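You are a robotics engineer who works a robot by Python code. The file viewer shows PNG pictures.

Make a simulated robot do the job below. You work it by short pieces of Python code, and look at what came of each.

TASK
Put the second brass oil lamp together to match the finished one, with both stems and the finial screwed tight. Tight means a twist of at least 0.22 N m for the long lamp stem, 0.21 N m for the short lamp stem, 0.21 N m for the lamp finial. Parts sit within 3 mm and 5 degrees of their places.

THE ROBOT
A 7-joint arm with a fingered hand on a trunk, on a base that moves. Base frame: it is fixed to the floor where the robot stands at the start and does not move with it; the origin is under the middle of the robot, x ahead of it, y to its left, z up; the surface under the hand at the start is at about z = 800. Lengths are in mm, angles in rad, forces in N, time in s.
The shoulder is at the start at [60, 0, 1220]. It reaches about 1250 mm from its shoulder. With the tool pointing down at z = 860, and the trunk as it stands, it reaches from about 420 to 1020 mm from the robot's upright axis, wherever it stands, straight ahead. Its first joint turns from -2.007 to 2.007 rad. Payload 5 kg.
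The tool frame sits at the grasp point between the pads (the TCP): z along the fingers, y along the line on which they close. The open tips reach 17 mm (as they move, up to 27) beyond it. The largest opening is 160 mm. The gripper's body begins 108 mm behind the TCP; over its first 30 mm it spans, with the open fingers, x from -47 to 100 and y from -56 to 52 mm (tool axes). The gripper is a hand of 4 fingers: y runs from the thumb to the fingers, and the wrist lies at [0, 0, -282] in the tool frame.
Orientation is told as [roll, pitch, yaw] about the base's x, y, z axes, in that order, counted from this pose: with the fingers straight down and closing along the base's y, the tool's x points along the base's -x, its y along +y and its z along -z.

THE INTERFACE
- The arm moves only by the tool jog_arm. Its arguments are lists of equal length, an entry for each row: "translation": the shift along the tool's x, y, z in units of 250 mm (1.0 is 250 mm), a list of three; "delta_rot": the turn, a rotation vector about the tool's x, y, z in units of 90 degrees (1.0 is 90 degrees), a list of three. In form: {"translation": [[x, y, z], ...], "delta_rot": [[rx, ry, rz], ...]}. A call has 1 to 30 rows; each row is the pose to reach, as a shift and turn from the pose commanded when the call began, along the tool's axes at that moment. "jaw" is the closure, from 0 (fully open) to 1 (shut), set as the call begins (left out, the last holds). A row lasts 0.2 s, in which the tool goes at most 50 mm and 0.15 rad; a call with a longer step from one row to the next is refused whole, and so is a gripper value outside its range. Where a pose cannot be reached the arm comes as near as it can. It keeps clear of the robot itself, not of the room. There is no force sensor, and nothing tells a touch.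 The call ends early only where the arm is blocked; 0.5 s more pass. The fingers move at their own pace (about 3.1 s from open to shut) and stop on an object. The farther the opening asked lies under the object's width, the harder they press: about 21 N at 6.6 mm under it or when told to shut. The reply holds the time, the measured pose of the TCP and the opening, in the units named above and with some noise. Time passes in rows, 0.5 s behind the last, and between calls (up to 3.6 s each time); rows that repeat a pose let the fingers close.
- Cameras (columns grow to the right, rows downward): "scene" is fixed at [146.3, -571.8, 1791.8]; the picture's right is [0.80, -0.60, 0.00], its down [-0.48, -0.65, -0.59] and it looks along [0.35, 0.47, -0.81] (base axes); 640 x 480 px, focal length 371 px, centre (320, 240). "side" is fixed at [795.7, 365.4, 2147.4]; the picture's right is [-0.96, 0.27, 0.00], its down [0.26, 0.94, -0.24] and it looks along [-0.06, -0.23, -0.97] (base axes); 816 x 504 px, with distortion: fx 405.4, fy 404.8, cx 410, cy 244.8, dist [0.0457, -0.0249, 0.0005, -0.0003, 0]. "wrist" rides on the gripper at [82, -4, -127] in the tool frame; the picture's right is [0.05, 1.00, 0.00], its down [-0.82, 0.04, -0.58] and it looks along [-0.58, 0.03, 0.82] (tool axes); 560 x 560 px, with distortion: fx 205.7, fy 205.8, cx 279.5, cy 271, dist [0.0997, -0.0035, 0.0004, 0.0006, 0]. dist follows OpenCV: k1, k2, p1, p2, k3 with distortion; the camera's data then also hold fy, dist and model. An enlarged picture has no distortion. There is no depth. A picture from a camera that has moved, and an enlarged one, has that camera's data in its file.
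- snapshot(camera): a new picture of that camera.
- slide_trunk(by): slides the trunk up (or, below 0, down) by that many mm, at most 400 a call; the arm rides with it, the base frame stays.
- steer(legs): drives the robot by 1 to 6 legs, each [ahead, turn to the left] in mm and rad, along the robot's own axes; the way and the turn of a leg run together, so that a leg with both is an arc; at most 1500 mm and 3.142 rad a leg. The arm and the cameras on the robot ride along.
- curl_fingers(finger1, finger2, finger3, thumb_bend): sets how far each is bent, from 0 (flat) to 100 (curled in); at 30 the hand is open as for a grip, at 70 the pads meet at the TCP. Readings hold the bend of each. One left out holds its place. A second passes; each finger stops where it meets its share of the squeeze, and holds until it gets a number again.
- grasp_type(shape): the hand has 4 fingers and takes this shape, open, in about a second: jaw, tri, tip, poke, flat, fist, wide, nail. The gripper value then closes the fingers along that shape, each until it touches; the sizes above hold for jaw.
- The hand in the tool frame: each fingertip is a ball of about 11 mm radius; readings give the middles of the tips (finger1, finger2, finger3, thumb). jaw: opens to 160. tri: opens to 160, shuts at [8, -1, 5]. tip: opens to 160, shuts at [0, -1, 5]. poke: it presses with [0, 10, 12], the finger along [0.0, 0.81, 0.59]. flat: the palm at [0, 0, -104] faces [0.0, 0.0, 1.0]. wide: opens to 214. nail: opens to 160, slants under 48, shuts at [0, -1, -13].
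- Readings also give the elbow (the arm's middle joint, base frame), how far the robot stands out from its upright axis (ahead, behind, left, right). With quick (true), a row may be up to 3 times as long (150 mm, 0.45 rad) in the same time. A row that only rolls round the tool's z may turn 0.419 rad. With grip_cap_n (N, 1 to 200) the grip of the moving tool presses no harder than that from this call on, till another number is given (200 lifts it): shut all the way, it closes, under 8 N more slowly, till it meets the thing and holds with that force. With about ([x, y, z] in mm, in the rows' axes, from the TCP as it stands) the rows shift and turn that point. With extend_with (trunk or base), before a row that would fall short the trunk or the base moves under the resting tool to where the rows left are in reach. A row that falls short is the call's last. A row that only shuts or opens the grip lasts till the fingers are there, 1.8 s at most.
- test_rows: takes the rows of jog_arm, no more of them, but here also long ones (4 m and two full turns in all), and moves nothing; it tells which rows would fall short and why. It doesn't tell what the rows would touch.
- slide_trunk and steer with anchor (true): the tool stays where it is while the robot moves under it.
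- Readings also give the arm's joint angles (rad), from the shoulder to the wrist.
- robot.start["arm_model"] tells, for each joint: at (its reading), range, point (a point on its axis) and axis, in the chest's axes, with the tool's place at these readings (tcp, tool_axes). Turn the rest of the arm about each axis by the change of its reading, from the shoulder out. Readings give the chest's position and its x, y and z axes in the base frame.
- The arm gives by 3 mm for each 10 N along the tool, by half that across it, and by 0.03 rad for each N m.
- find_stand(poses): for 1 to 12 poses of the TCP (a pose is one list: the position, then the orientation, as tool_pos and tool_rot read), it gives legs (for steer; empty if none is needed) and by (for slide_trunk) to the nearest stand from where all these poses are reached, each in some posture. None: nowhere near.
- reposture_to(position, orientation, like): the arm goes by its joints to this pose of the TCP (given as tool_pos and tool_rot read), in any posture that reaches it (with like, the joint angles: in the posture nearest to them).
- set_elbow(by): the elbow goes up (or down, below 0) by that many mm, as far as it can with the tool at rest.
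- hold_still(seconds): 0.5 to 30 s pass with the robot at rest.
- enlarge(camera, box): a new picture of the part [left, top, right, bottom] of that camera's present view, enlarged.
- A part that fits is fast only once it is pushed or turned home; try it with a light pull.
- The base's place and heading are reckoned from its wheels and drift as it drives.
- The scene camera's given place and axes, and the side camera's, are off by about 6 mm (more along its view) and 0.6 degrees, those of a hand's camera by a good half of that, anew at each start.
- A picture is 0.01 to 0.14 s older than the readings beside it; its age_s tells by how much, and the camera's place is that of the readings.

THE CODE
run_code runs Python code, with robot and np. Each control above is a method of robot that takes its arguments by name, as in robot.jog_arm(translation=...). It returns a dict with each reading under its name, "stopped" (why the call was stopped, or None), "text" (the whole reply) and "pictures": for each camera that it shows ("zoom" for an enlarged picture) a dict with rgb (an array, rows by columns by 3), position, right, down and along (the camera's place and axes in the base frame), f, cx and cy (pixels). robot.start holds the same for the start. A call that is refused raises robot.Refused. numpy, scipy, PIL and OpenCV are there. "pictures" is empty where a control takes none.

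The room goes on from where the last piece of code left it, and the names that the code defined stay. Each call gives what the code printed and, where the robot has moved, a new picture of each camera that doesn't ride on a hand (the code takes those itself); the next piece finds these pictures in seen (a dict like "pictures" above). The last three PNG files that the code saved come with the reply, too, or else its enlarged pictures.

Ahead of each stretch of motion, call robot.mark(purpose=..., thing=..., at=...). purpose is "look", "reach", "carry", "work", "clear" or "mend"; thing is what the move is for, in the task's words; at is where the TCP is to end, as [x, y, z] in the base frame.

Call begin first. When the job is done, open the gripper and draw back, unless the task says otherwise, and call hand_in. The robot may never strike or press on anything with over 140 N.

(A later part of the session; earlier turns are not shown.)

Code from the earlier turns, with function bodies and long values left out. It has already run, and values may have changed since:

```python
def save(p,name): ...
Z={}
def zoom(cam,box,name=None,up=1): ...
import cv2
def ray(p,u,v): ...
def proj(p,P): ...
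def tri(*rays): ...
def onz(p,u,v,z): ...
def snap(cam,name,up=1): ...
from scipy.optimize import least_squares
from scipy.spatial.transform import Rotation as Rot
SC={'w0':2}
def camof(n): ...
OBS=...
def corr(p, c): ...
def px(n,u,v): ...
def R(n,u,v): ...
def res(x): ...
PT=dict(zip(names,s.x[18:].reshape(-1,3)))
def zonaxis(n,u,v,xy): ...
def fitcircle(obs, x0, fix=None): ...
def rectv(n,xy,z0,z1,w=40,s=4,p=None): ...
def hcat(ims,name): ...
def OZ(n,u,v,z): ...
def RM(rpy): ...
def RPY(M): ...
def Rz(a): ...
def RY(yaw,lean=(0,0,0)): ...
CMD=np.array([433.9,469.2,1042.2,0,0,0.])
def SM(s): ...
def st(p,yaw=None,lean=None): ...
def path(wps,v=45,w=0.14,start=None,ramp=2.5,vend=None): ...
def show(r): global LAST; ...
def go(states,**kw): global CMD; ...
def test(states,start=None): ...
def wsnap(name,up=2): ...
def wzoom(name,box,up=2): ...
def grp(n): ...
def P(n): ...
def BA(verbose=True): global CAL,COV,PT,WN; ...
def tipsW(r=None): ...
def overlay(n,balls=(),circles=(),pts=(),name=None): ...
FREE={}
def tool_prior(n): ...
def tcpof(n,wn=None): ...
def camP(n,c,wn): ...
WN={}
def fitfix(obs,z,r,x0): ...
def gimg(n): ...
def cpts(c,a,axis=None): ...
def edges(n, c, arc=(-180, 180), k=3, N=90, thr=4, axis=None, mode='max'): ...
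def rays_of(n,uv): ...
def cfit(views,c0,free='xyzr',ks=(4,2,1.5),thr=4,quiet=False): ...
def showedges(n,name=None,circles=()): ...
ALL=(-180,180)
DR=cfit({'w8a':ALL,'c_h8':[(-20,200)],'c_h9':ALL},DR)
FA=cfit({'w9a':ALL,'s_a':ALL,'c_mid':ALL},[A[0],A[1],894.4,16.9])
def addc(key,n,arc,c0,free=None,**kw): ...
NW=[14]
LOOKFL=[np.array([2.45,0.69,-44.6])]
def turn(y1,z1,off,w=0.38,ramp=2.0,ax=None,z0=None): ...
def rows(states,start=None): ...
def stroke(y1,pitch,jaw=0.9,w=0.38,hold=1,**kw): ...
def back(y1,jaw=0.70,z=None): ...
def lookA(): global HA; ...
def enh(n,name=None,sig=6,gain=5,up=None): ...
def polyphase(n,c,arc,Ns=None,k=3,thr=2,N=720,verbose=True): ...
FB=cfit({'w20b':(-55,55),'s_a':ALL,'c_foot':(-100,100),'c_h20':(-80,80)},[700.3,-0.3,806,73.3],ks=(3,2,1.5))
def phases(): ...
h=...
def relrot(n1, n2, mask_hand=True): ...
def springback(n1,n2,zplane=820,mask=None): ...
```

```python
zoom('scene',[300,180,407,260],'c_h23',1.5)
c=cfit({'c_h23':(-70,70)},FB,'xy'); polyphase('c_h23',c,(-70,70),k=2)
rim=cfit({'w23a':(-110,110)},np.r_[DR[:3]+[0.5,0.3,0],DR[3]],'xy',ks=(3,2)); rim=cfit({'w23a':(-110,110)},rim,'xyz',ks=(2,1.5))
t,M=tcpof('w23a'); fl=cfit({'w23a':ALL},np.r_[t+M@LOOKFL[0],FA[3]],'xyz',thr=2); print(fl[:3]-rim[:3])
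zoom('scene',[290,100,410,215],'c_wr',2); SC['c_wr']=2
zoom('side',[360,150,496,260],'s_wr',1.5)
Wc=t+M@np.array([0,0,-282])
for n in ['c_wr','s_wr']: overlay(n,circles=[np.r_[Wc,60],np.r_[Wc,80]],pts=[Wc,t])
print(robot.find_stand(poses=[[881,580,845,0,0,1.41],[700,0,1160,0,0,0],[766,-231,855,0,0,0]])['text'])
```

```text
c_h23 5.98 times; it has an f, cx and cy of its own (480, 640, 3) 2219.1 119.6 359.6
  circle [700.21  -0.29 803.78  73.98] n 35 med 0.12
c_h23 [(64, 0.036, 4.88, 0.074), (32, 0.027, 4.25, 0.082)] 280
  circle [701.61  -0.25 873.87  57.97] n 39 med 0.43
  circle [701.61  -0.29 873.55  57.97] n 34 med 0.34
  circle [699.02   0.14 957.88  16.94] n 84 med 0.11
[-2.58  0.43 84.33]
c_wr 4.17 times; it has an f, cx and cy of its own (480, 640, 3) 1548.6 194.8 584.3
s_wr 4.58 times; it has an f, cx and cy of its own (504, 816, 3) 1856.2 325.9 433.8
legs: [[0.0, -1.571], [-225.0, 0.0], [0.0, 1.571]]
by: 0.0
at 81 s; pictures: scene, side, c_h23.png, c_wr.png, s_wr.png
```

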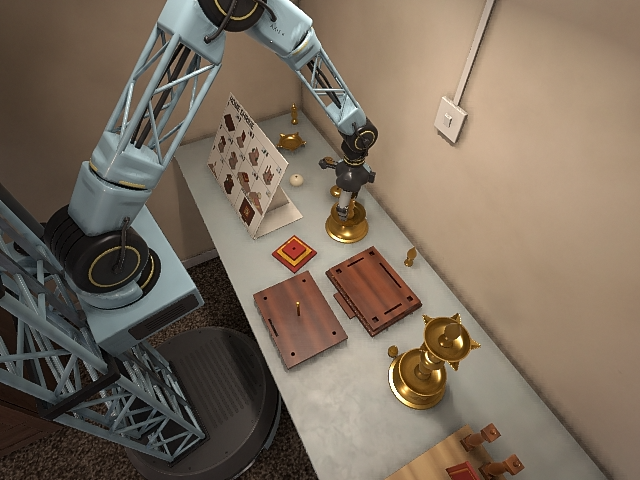

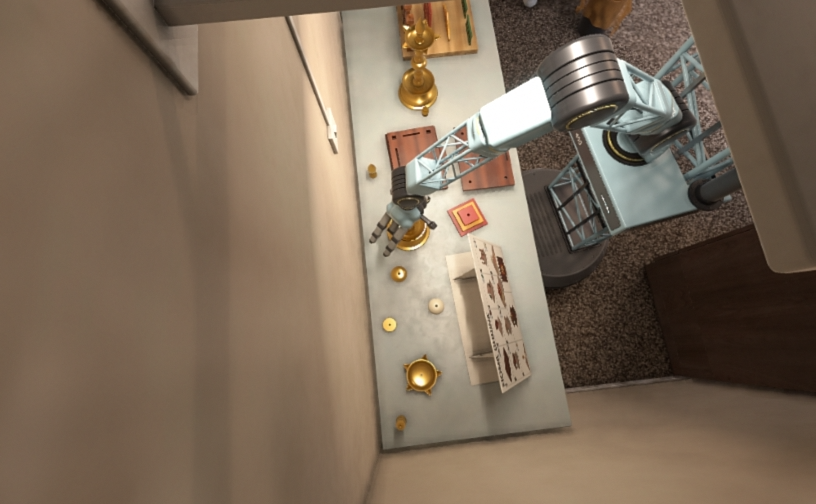

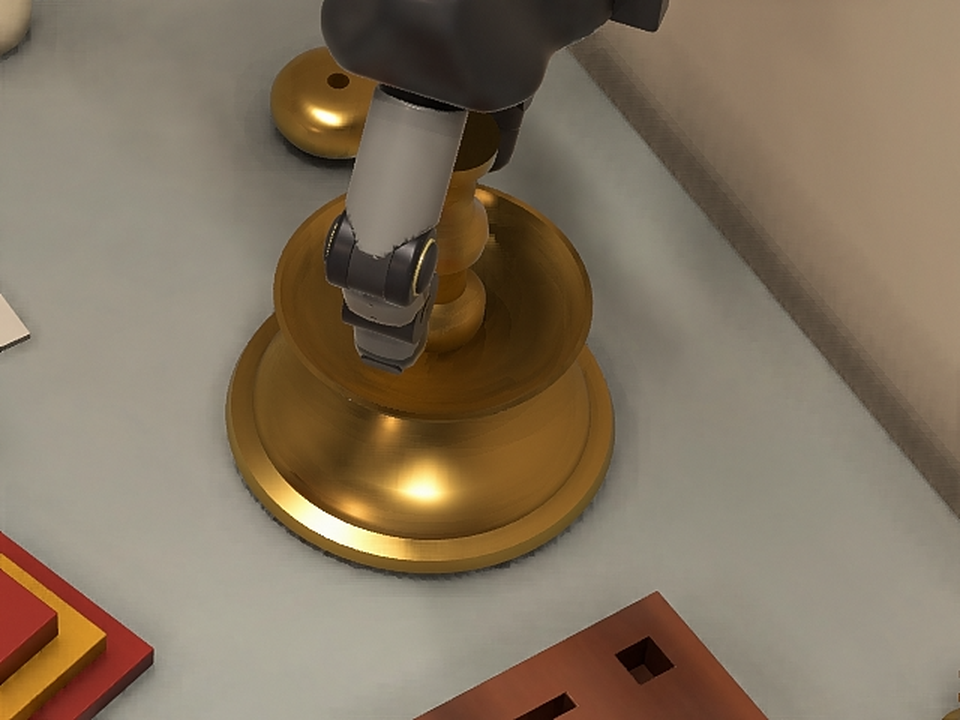

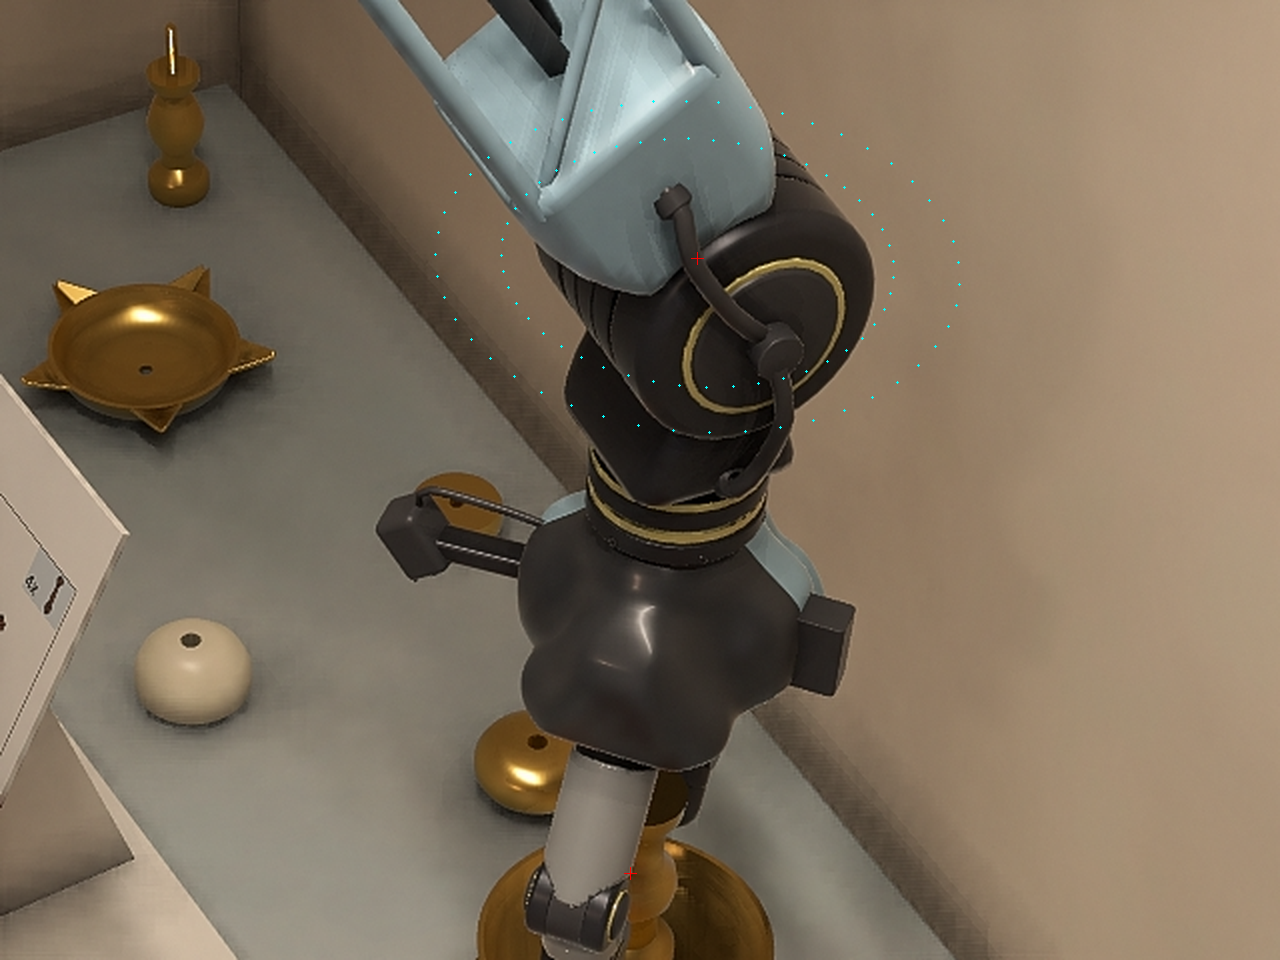

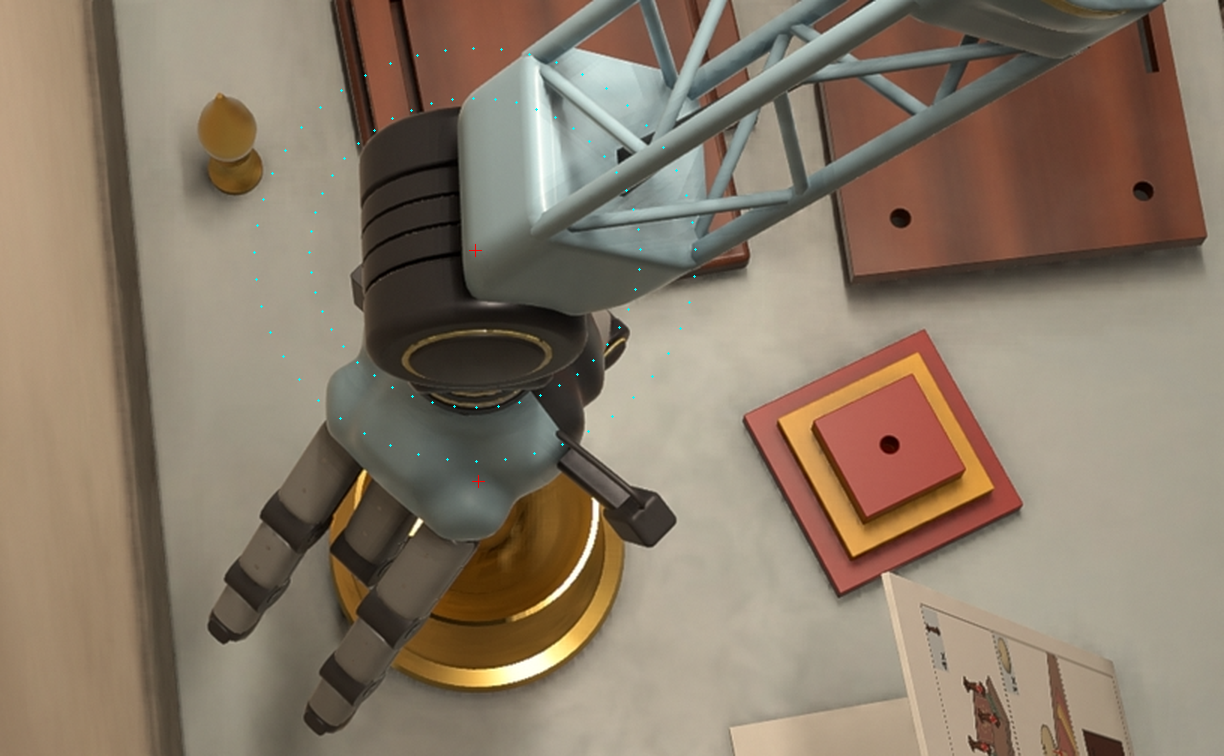

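```python
t,M=tcpof('w23f')
for uv in [(245,605),(168,640)]:
    o,d=R('w23f',*uv); o=M.T@(o-t); d=M.T@d; print(o+d*(14-o[0])/d[0])
OBS['ball'].append(('w23f',906,237)); OBS['ball'].append(('w16a',354,721)); OBS['ring']+= [('w16a',256,960),('w14a',589,980)]; OBS['white'].append(('w16a',630,958))
for n in ['w16a','w14a']: addc('drim',n,(-110,110),DR,ks=(8,4,2,1.5))
OBS['fintip'].append(('w23f',462,775)); OBS['py2'].append(('w23f',265,300))
OBS['py2'].pop()
BA(False); print(PT['ball'],PT['ring'],PT['drim'],PT['fintip'],PT['studB'],PT['star'],PT['dish'])
DR[:3]=PT['drim']
b=PT['ball'][:2]
robot.mark(purpose='reach',thing='lamp ball',at=[b[0],b[1],819])
S=path([st([699,3,985],-1.0),st([712,35,1028],-0.75),st([760,125,990],-0.15),st([b[0]+0.5,b[1],900],0.0),st([b[0]+0.8,b[1],820.0],0.0)],v=36)
print(len(S)); print(np.array(S)[:,:4])
```

```text
[ 14.   -72.15 -57.63]
[ 14.   -79.92 -67.5 ]
{'scene': array([ 2.09, -3.35, -0.32,  0.24,  0.38, -0.32]), 'side': array([ 1.5 ,  1.97,  2.38,  0.02, -0.07, -0.1 ]), 'wrist': array([-1.61, -1.92, -2.52, -0.16, -0.  ,  0.08])} sd wrist [0.31 1.52 2.17 0.07 0.07 0.06] cost 22.0 n 124
[771.   140.98 823.67] [842.95 291.99 813.58] [699.95  -0.38 873.98] [ 765.78 -231.13  890.51] [882.27 579.43 894.66] [786.01 467.65 802.46] [ 313.99 -390.76  801.83]
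16
[[ 700.49   -0.83  923.51   -1.04]
 [ 699.42   -0.13  946.93   -1.03]
 [ 699.      2.45  980.32   -1.01]
 [ 702.93   13.93 1010.65   -0.91]
 [ 710.2    30.94 1027.07   -0.78]
 [ 718.78   49.39 1026.8    -0.65]
 [ 728.85   69.34 1022.38   -0.52]
 [ 739.71   89.82 1015.14   -0.39]
 [ 750.91  109.97 1004.43   -0.26]
 [ 761.56  127.3   985.35   -0.13]
 [ 767.4   135.6   953.49   -0.05]
 [ 770.68  140.02  920.46   -0.01]
 [ 771.59  140.98  887.01    0.  ]
 [ 771.75  140.98  853.5     0.  ]
 [ 771.8   140.98  830.05    0.  ]
 [ 771.8   140.98  820.      0.  ]]
at 81 s; pictures: none, as the robot has not moved
```

```python
r=go(S)
NW[0]=24
def wl(box=(190,170,380,360),up=2,free=0.15):
    n='w%da'%NW[0]; NW[0]+=1; FREE[grp(n)]=free; wzoom(n,list(box),up); return n
n=wl(); wsnap('w24f',1.5)
t,M=tcpof(n); c=cfit({n:ALL},np.r_[PT['ball'],4.4],'xy',ks=(8,4,2),thr=2); print('hole in tool',M.T@(c[:3]-t)); showedges(n)
```

```text
t 84.3 pos [770.6, 141.1, 819.2] rot [0.001, 0.003, 0.001] err [-1.2   0.12 -0.8 ] [1. 3. 1.] w 74.7 stop None
  tips [[29.4, 123.9, -15.1], [0.0, 47.9, 5.6], [-30.8, 124.1, -15.1], [-0.1, -50.5, 3.9]] bend [2.0, 51.0, 2.0, 51.0]
  q [-0.19, 0.974, 0.009, 1.592, -0.01, 0.578, -1.367] elbow [491.2, 83.8, 1464.3] chest [0.1, 0.6, 1219.8]
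w24a 3.01 times; it has an f, cx and cy of its own (560, 560, 3) 618.9 264.6 297.0
  circle [770.42 140.42 823.67   4.4 ] n 90 med 0.16
hole in tool [-0.45  0.15 -4.22]
at 84 s; pictures: scene, side, w24f.png, w24a.png
```

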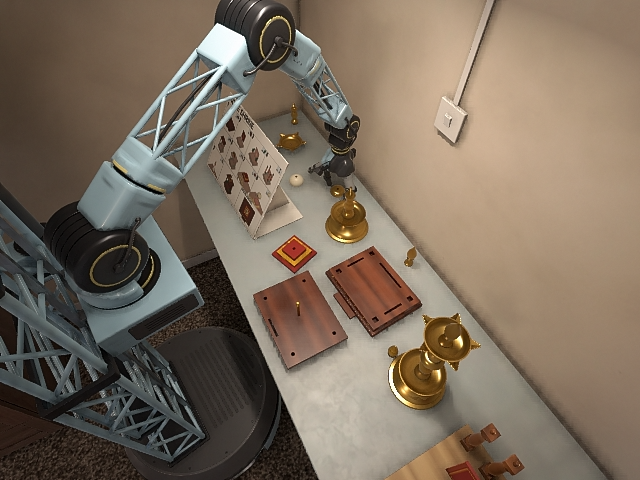

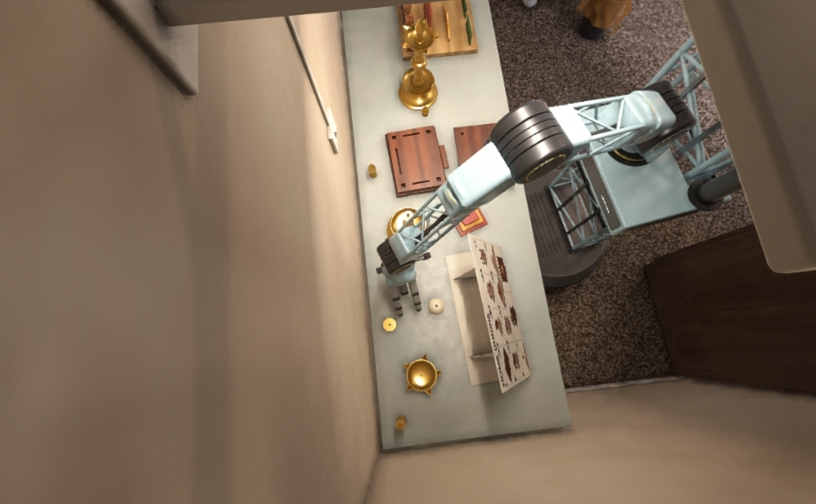

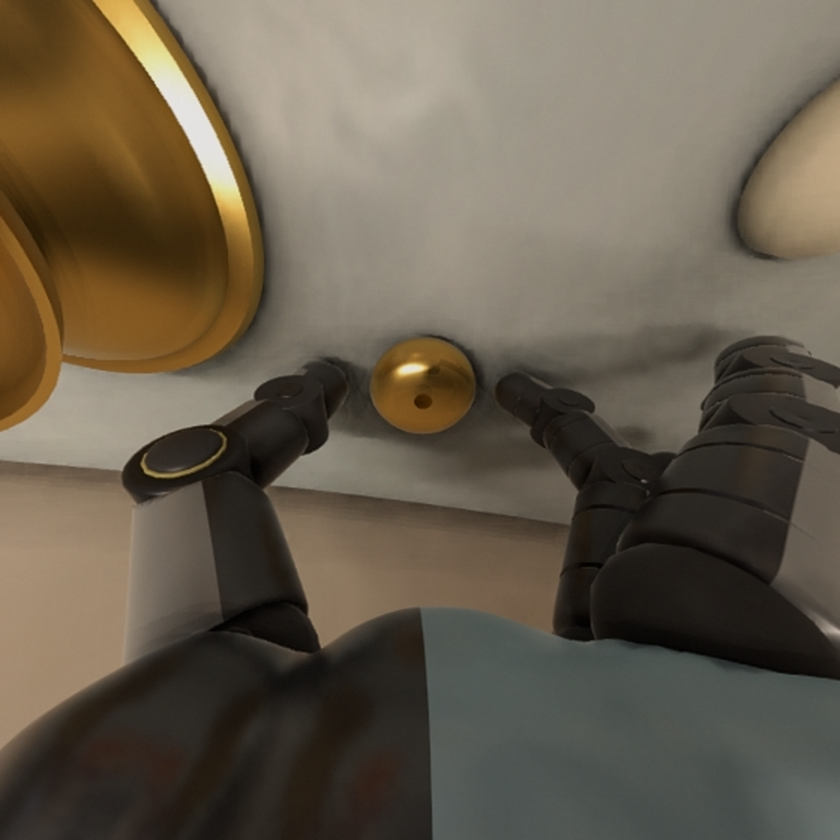

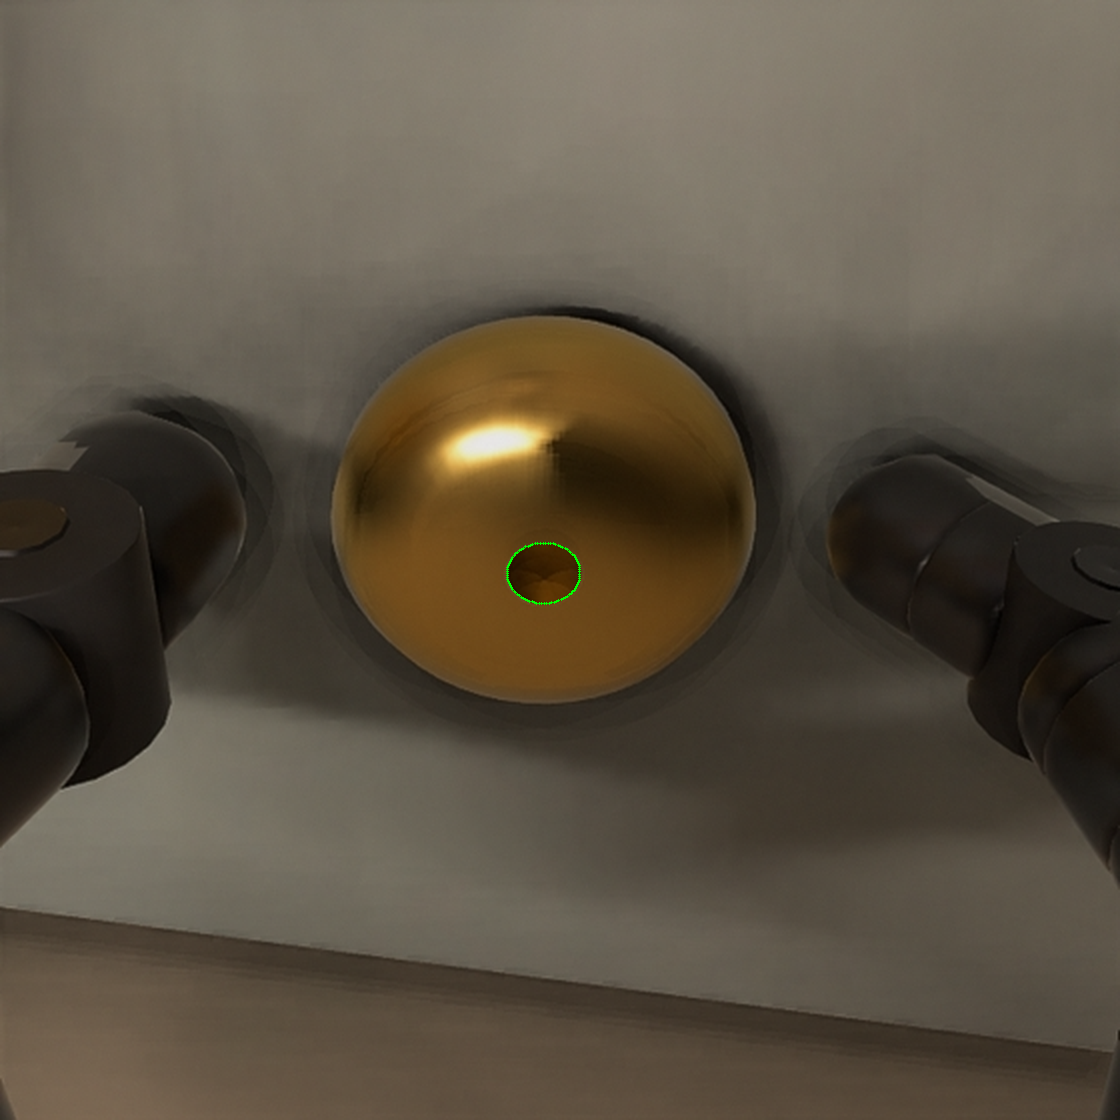

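```python
OBS['ball'].append(('w24a',543,573))
BALLSIL=cfit({'w24a':ALL},np.r_[c[:2],812,27.5],'zr'); 
r=go([st([772.3,141.5,818.8])]*4,jaw=0.78)
n=wl(); t,M=tcpof(n); c=cfit({n:ALL},np.r_[PT['ball'],4.4],'xy',ks=(8,4,2),thr=2); print('hole in tool',M.T@(c[:3]-t)); showedges(n)
```

```text
circle [770.42 140.42 811.94  28.14] n 72 med 0.77
t 85.6 pos [770.5, 140.8, 817.6] rot [0.003, 0.003, 0.001] err [-1.8 -0.7 -1.2] [3. 3. 1.] w 48.6 stop None
  tips [[29.7, 117.8, -10.1], [0.6, 33.8, 6.0], [-29.8, 117.9, -9.0], [0.5, -38.0, 3.7]] bend [8.0, 58.0, 7.0, 58.0]
  q [-0.19, 0.976, 0.009, 1.592, -0.01, 0.574, -1.367] elbow [491.5, 81.6, 1464.0] chest [0.1, 0.6, 1219.8]
w25a 3.01 times; it has an f, cx and cy of its own (560, 560, 3) 618.9 264.6 297.0
  circle [771.15 140.09 823.67   4.4 ] n 90 med 0.14
hole in tool [-0.15 -0.29 -5.88]
at 86 s; pictures: scene, side, w25a.png
```

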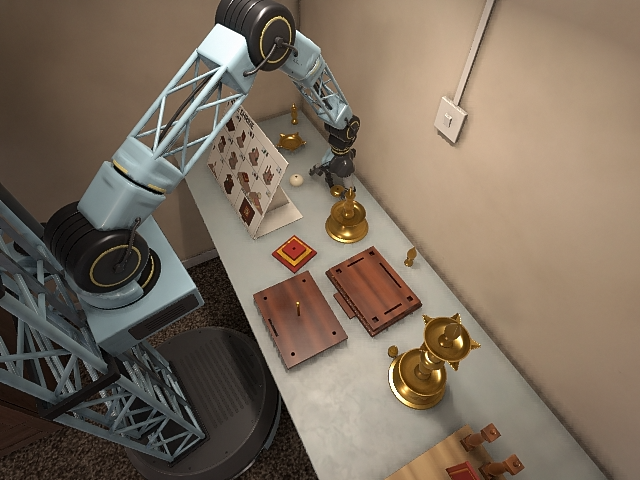

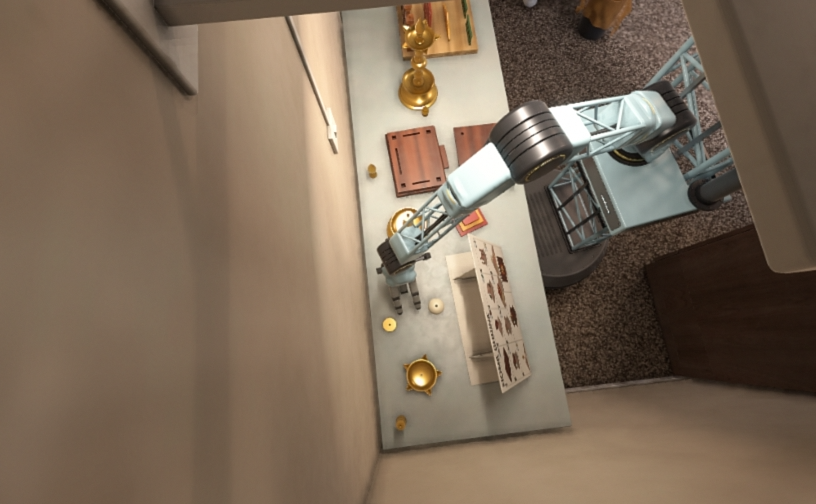

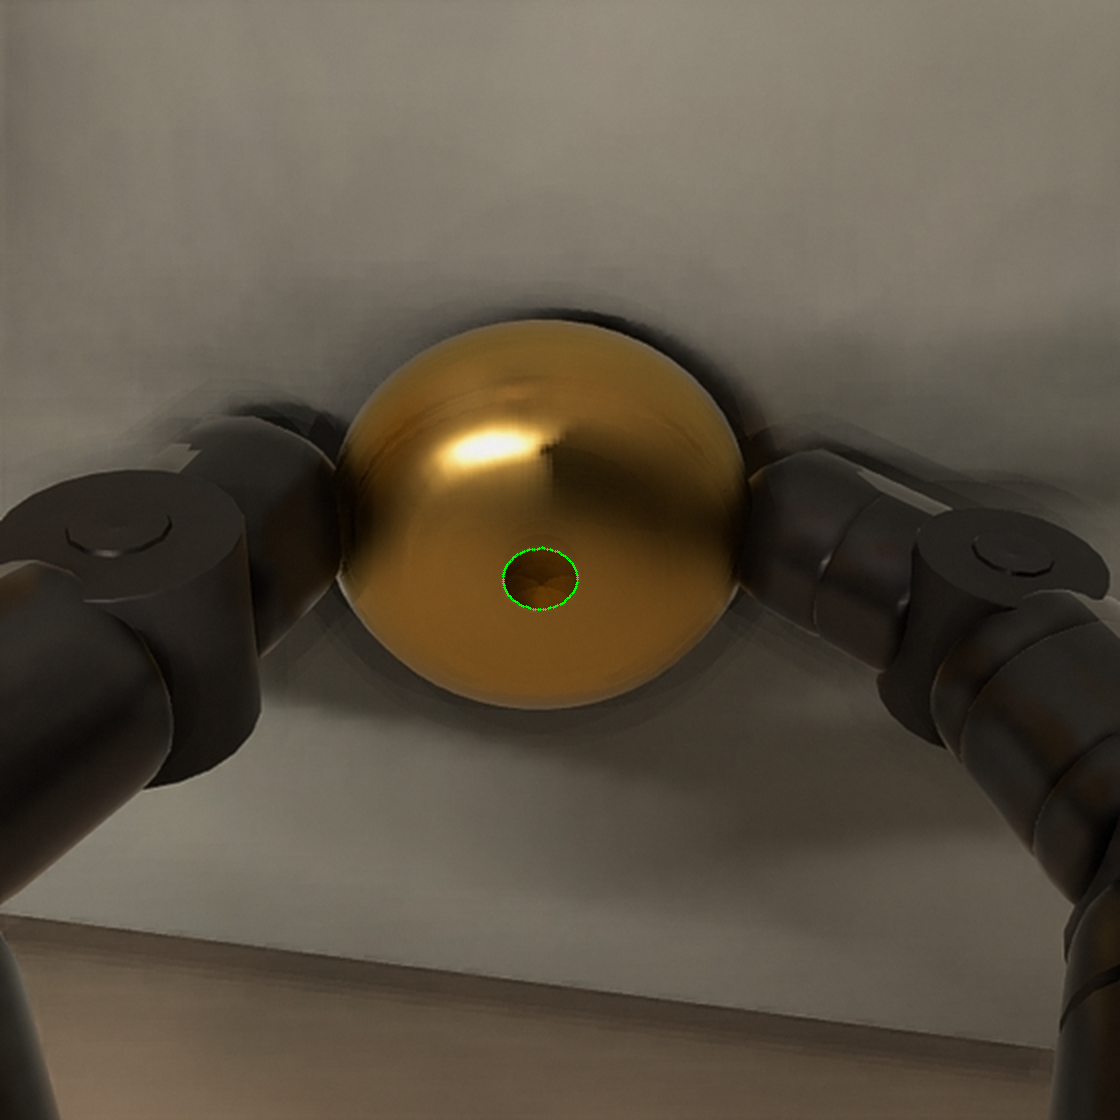

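```python
robot.mark(purpose='carry',thing='lamp ball',at=[700.5,-0.3,1015])
S=path([st([771,141,880],0.0),st([755,115,985],0.15),st([715,30,1032],0.42),st([700.9,-0.3,1015.5],0.5)],v=34)
r=go(S)
n=wl((190,130,380,330)); zoom('scene',[310,135,417,215],'c_h26',1.5)
```

```text
t 88.5 pos [700.8, -0.7, 1016.1] rot [-0.001, -0.003, 0.501] err [-0.1 -0.4  0.6] [ 0.6 -3.1  1. ] w 48.5 stop None
  tips [[30.6, 93.9, 4.8], [0.6, 33.8, 6.0], [-30.1, 94.1, 4.2], [0.5, -38.0, 3.7]] bend [27.0, 58.0, 27.0, 58.0]
  q [0.099, 0.572, 0.127, 1.857, -0.106, 0.716, -1.984] elbow [365.5, -25.8, 1618.9] chest [0.2, 0.7, 1220.1]
w26a 2.89 times; it has an f, cx and cy of its own (560, 560, 3) 594.5 265.2 390.9
c_h26 5.98 times; it has an f, cx and cy of its own (480, 640, 3) 2219.1 59.8 628.8
at 88 s; pictures: scene, side, w26a.png, c_h26.png
```

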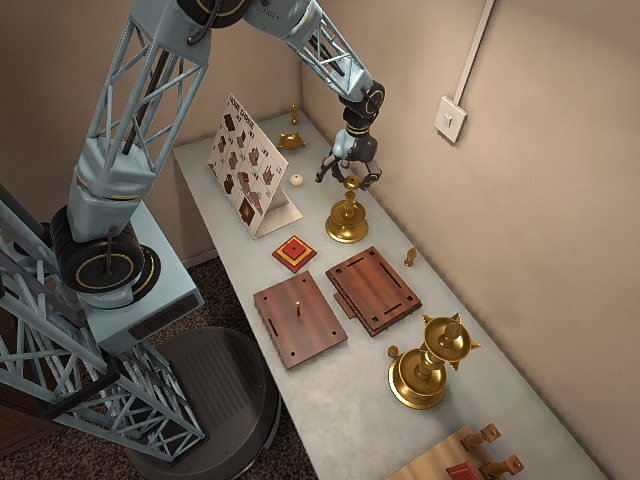

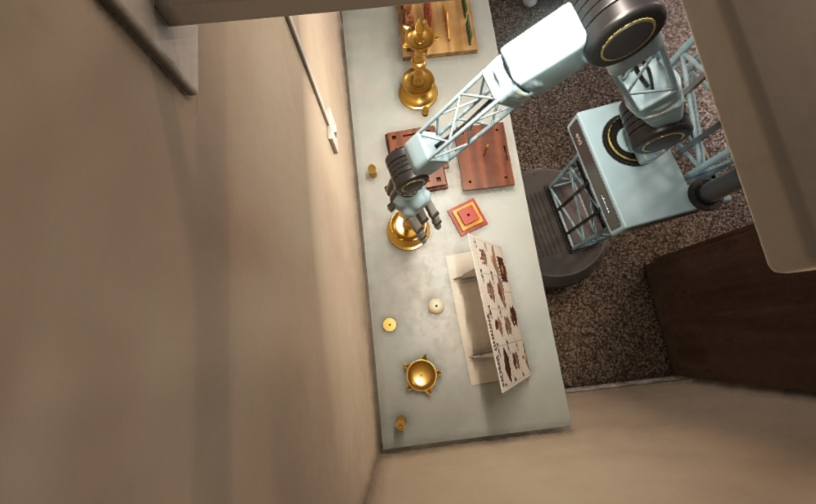

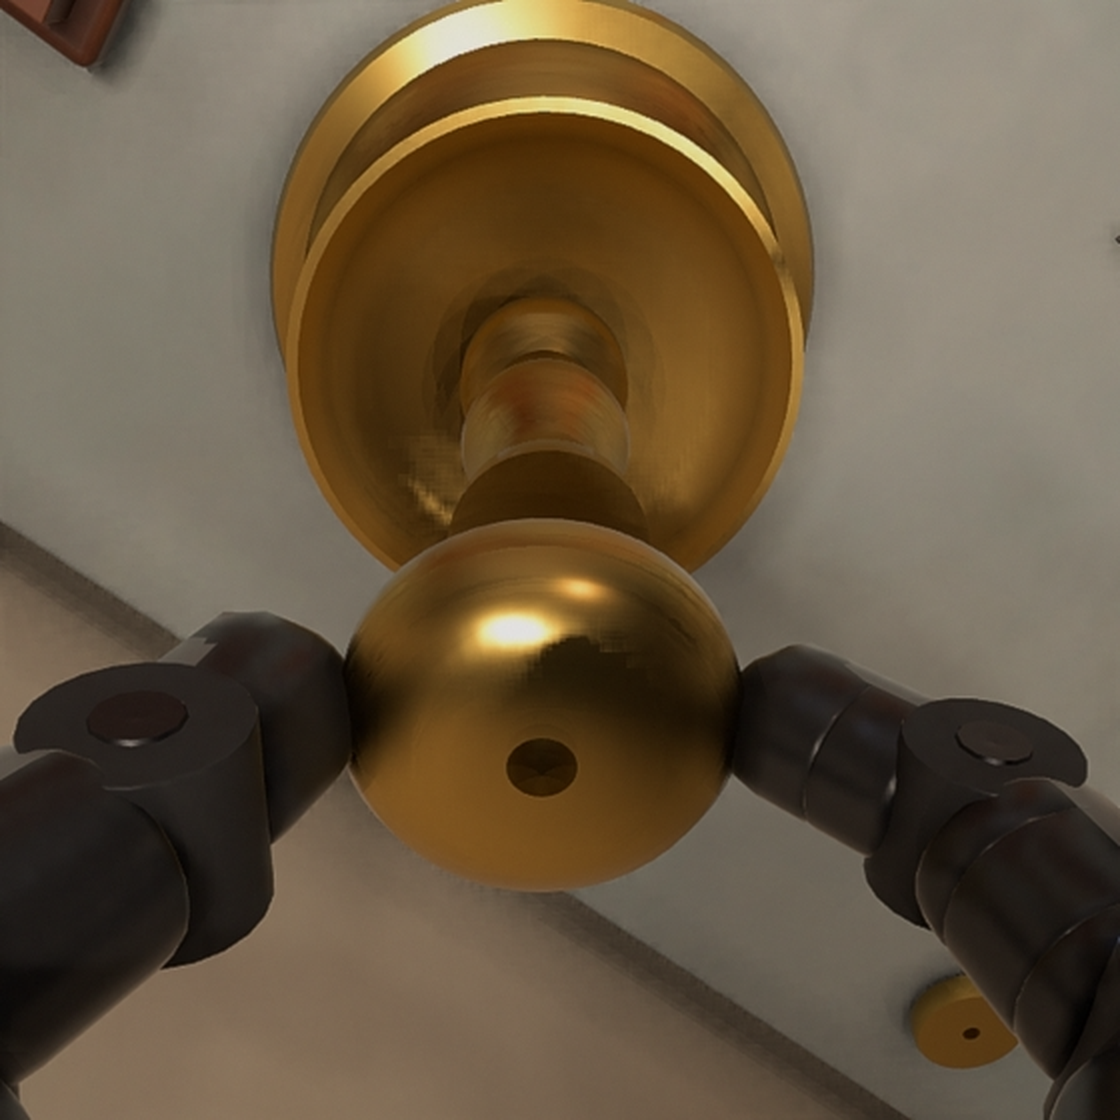

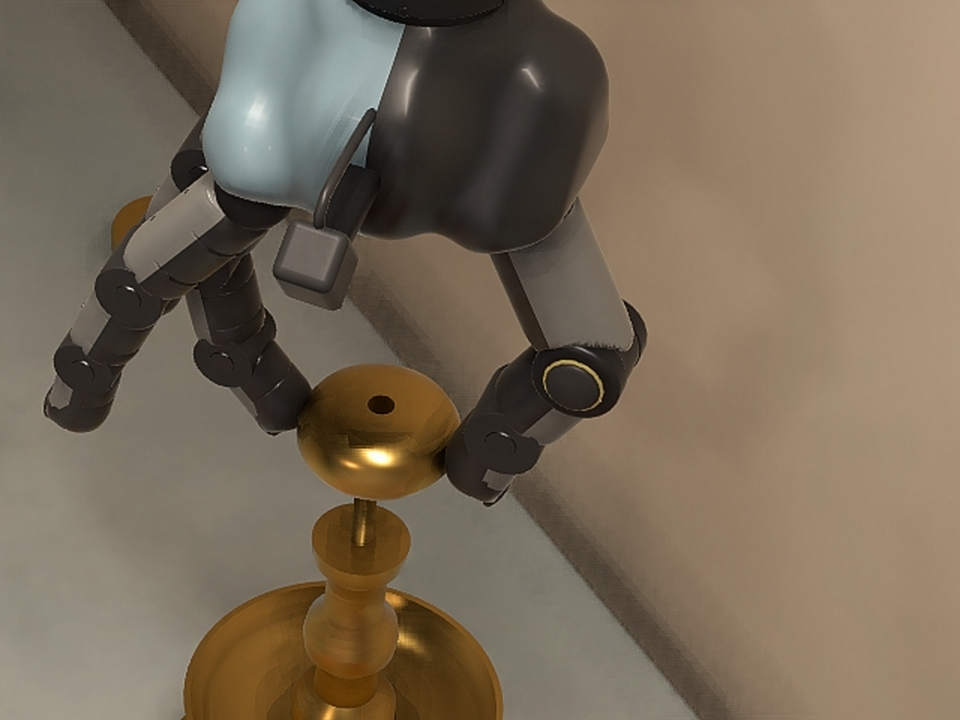

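```python
def reg(n,arc=(-115,115),ref=None,ks=(6,3,2,1.5)):
    ref=DR if ref is None else ref
    g=grp(n); WN[g]=np.zeros(6)
    c=cfit({n:arc},ref,'xyz',ks=ks)
    WN[g][:3]=ref[:3]-c[:3]; print('reg',WN[g][:3]); return c
reg(n); t,M=tcpof(n); print('tcp',t,t-CMD[:3])
FL2=cfit({'c_h26':ALL},[700,-0.4,957.9,FA[3]],'xy'); cfit({'c_h26':ALL},[700,-0.4,957.9,FA[3]],'xyr')
cfit({n:(-75,75)},[700,-0.4,957.9,FA[3]],'xy',thr=2)
h0=np.r_[t+M@[-0.15,-0.29,-5.9],4.4]
print('wrist'); hw=cfit({n:ALL},h0,'xy',ks=(6,3,2),thr=2); print(M.T@(hw[:3]-t))
print('scene'); hs=cfit({'c_h26':ALL},h0,'xy',ks=(3,2),thr=2)
print('both'); hb=cfit({n:ALL,'c_h26':ALL},h0,'xyz',ks=(3,2),thr=2)
print('body'); cfit({n:[(-60,60),(120,240)]},np.r_[hw[:2],hw[2]-11.7,BALLSIL[3]],'xy',ks=(4,3))
```

```text
circle [699.21   0.08 874.31  57.97] n 58 med 0.07
reg [ 0.74 -0.46 -0.33]
tcp [ 701.3    -1.34 1015.72] [ 0.4  -1.04  0.22]
  circle [700.27  -0.28 957.9   16.94] n 88 med 0.11
  circle [700.27  -0.28 957.9   16.95] n 88 med 0.12
  circle [700.14  -0.54 957.9   16.94] n 38 med 0.05
wrist
  circle [ 701.51   -1.52 1021.62    4.4 ] n 90 med 0.07
[-0.11 -0.27 -5.9 ]
scene
  circle [ 701.61   -1.49 1021.62    4.4 ] n 90 med 0.08
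both
  circle [ 701.41   -1.61 1021.82    4.4 ] n 180 med 0.09
body
  circle [ 701.82   -1.5  1009.92   28.14] n 56 med 1.21
at 88 s; pictures: none, as the robot has not moved
```

```python
AXW=np.array([700.25,-0.35])
robot.mark(purpose='carry',thing='lamp ball',at=[699.6,0.85,975])
x,y=699.6,0.85
r=go([st([x,y,z]) for z in [1014.5,1012.5,1010,1007.5,1005]])
def lookball():
    n=wl((190,130,380,330),1.5,free=0.05); reg(n); t,M=tcpof(n)
    h=cfit({n:ALL},np.r_[t+M@[-0.11,-0.27,-5.9],4.4],'xy',ks=(6,3,2),thr=2); print('tcp-cmd',t-CMD[:3],'hole in tool',M.T@(h[:3]-t),'hole-axis',h[:2]-AXW,'z',h[2]); return n
lookball()
```

```text
t 89.8 pos [698.9, 0.5, 1004.1] rot [-0.001, -0.001, 0.499] err [-0.7  -0.35 -0.9 ] [-0.4 -1.4 -1. ] w 48.5 stop None
  tips [[30.6, 93.9, 4.8], [0.6, 33.8, 6.0], [-30.1, 94.1, 4.2], [0.5, -38.0, 3.7]] bend [27.0, 58.0, 27.0, 58.0]
  q [0.096, 0.585, 0.126, 1.866, -0.112, 0.696, -1.976] elbow [371.9, -23.1, 1610.6] chest [0.4, 0.5, 1220.1]
w27a 2.89 times; it has an f, cx and cy of its own (560, 560, 3) 594.5 265.2 390.9
  circle [699.03  -0.39 873.41  57.97] n 58 med 0.08
reg [0.92 0.01 0.57]
  circle [ 699.67   -0.23 1011.03    4.4 ] n 90 med 0.06
tcp-cmd [-0.15 -0.89  0.13] hole in tool [-0.1  -0.29 -5.9 ] hole-axis [-0.58  0.12] z 1011.0292875655798
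at 90 s; pictures: scene, side, w27a.png
```

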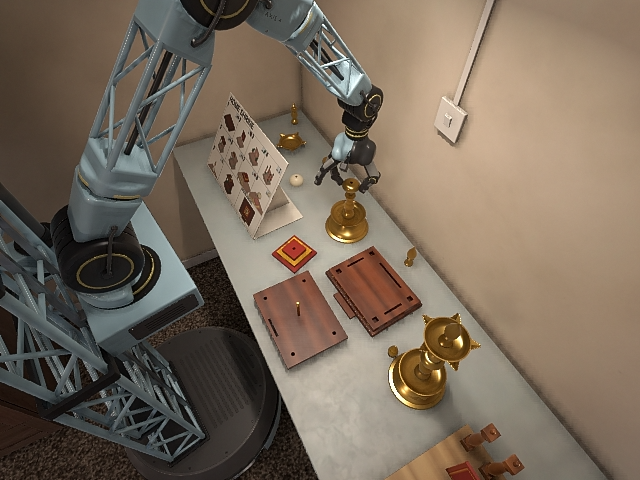

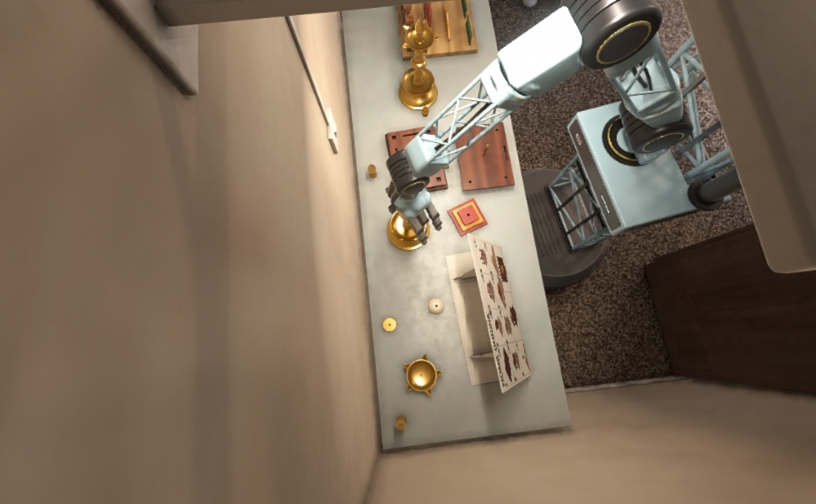

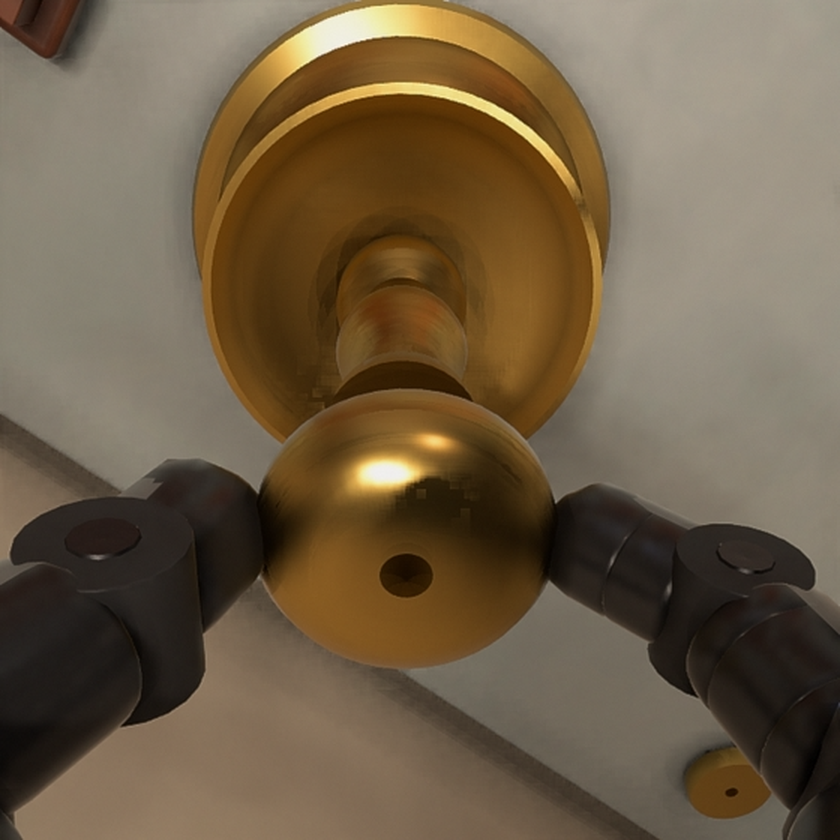

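```python
x,y=700.1,0.6
r=go([st([x,y,z]) for z in [1002,997,991,985,980,976.8,975.2]])
lookball(); zoom('scene',[310,145,417,225],'c_h28',1.5)
```

```text
t 91.3 pos [698.6, -0.9, 977.0] rot [-0.001, -0.001, 0.499] err [-1.5 -1.5  1.8] [-0.4 -1.4 -1. ] w 48.5 stop None
  tips [[30.6, 93.9, 4.8], [0.6, 33.8, 6.0], [-30.1, 94.1, 4.2], [0.5, -38.0, 3.7]] bend [27.0, 58.0, 27.0, 58.0]
  q [0.094, 0.627, 0.122, 1.871, -0.122, 0.649, -1.969] elbow [388.0, -24.0, 1598.5] chest [0.2, 0.7, 1220.2]
w28a 2.89 times; it has an f, cx and cy of its own (560, 560, 3) 594.5 265.2 390.9
  circle [699.51  -0.88 873.63  57.97] n 58 med 0.08
reg [0.44 0.5  0.35]
  circle [699.32  -0.52 982.58   4.4 ] n 87 med 0.26
tcp-cmd [-1.08 -0.93  1.48] hole in tool [-0.19 -0.33 -5.9 ] hole-axis [-0.93 -0.17] z 982.5822008308352
c_h28 5.98 times; it has an f, cx and cy of its own (480, 640, 3) 2219.1 59.8 569.0
at 91 s; pictures: scene, side, w28a.png, c_h28.png
```

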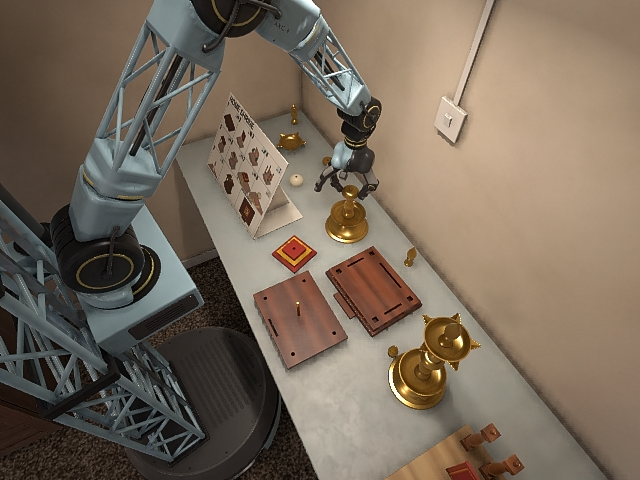

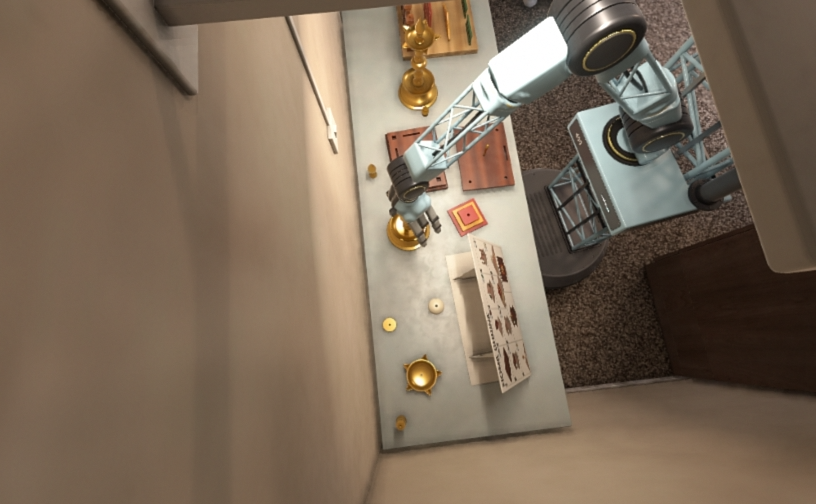

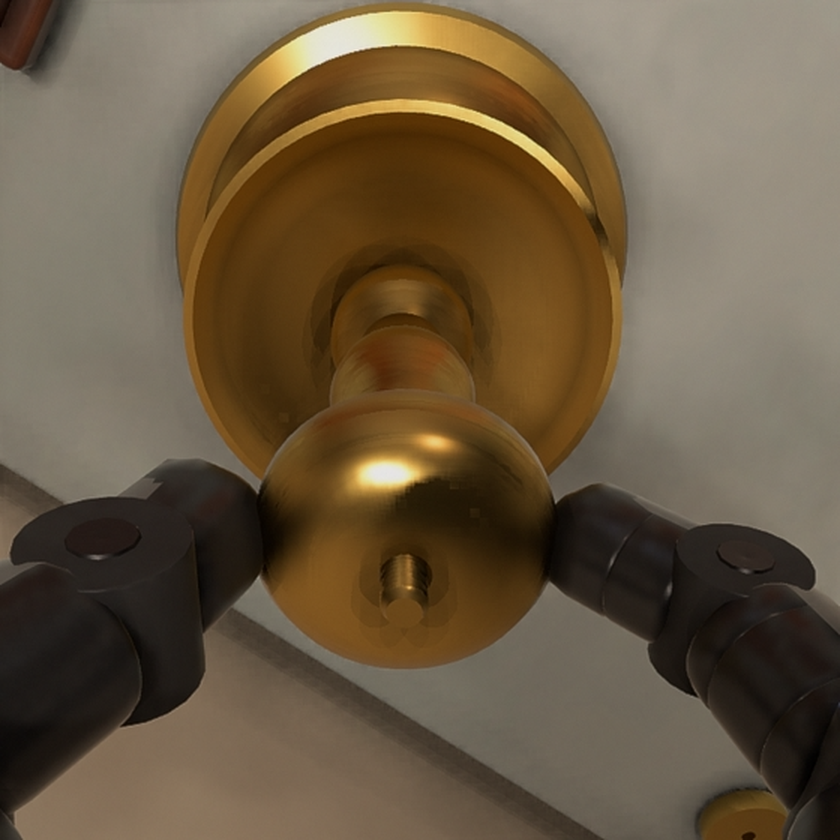

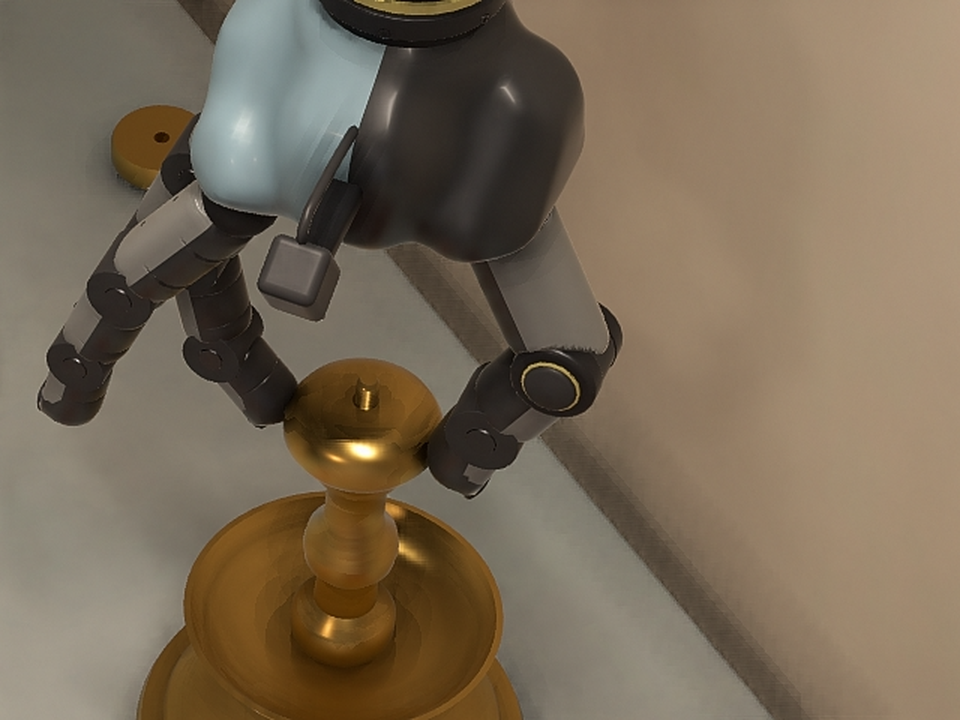

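```python
def linefit(obs):
    A=[];b=[]
    for o in obs:
        p,d=R(*o); nrm=np.array([-d[1],d[0]]); nrm/=np.linalg.norm(nrm); A.append(nrm); b.append(nrm@p[:2])
    x=np.linalg.lstsq(np.array(A),np.array(b),rcond=None)[0]; return x,np.array(A)@x-b
cw=linefit([('c_far',502,5),('c_far',505,150),('s_corner',170,595),('s_corner',124,752)]); print('corner',cw)
e1,e2=OZ('s_sw',683,0,799.5),OZ('s_corner',204,518,799.5); tv=(e2-e1)[:2]; tv/=np.linalg.norm(tv); nv=np.array([tv[1],-tv[0]]); print('t',np.round(tv,4).tolist())
sw=tri(R('c_sw',538,388),R('s_sw',492,238))[0]
print('wall n',nv@cw[0],nv@sw[:2],'left t',tv@cw[0],'table n,t',nv@e2[:2],tv@e2[:2])
for k in ['studB','ring','fintip','star','drim']: print(k,nv@PT[k][:2],tv@PT[k][:2])
def leanv(u,th): u=np.array(u)/np.linalg.norm(u); return th*np.array([-u[1],u[0]])
LB=leanv([-0.82,-0.58],np.radians(15)); YB=1.3
Bc=np.r_[PT['studB'][:2],839.5]
MB=RY(YB,(*LB,0)); TB=Bc-MB@[0.3,-0.5,5]; print(TB)
S=[CMD.copy()]+path([st([703,5,1020],0.55),st([765,130,1035],0.85,LB*0.2),st([825,350,980],1.2,LB*0.7),st(TB+[-22,-50,50],YB,LB),st(TB+[-5,-14,12],YB,LB)],v=42)
test(S); test(S+[st(TB,YB,LB),st(TB+[6,4,-4],YB,LB)])
def handpts(s,op=50):
    M=SM(s); k=63+(op-47)*0.33
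    L={'thumbk':([0,-k,-58],17),'thumbt':([0,-op/2-13,4],13),'f1':([30,124,-15],12),'f3':([-30,124,-15],12),'f1c':([30,95,4],12),'f3c':([-30,95,4],12),'cam':([85,-4,-130],22),'wrist':([0,0,-282],60),'box':([-45,0,-125],25),'palm':([0,-20,-125],42)}
    return {k:(s[:3]+M@np.array(v[0],float),v[1]) for k,v in L.items()}
def clear(S,op=50):
    best={}
    for i,s in enumerate(S):
        for k,(p,r) in handpts(s,op).items():
            ds={'wall':862-nv@p[:2]-r,'left':790-tv@p[:2]-r,'table':p[2]-800-r}
            a,b=PT['cardTN'],PT['cardTF']; u=np.clip((p-a)@(b-a)/((b-a)@(b-a)),0,1); ds['cardtop']=np.linalg.norm(p-a-u*(b-a))-r
            for w,d in ds.items():
                if w not in best or d<best[w][0]: best[w]=(round(float(d),1),k,i)
    print(best)
clear(S+[st(TB,YB,LB)],60); clear([st(TB,YB,LB)],48)
```

```text
corner (array([960.06, 633.76]), array([ 0.35, -0.36, -0.28,  0.3 ]))
t [0.1517, 0.9884]
wall n 852.8064849692784 862.5340333535146 left t 772.0737925104729 table n,t 847.3653367288313 779.051075904703
studB 784.1520988915591 706.5709957897527
ring 788.9005043560653 416.48661288573385
fintip 791.9799920890589 -112.28405182174023
star 705.9691936061989 581.4737602947556
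drim 691.9070550351177 105.8090099736562
[880.81 579.11 844.31]
20 every row is in reach
fingertips at the last pose, as now bent (base frame): [[780.0, 564.0, 830.0], [844.0, 576.0, 844.0], [794.0, 620.0, 843.0], [911.0, 555.0, 858.0]]
22 every row is in reach
fingertips at the last pose, as now bent (base frame): [[791.0, 582.0, 814.0], [855.0, 593.0, 828.0], [805.0, 638.0, 827.0], [922.0, 573.0, 842.0]]
{'wall': (7.3, 'thumbk', 20), 'left': (28.9, 'f3', 20), 'table': (6.9, 'f1c', 20), 'cardtop': (50.0, 'f1', 3)}
{'wall': (11.1, 'thumbk', 0), 'left': (28.9, 'f3', 0), 'table': (6.9, 'f1c', 0), 'cardtop': (163.2, 'wrist', 0)}
at 91 s; pictures: scene, side
```

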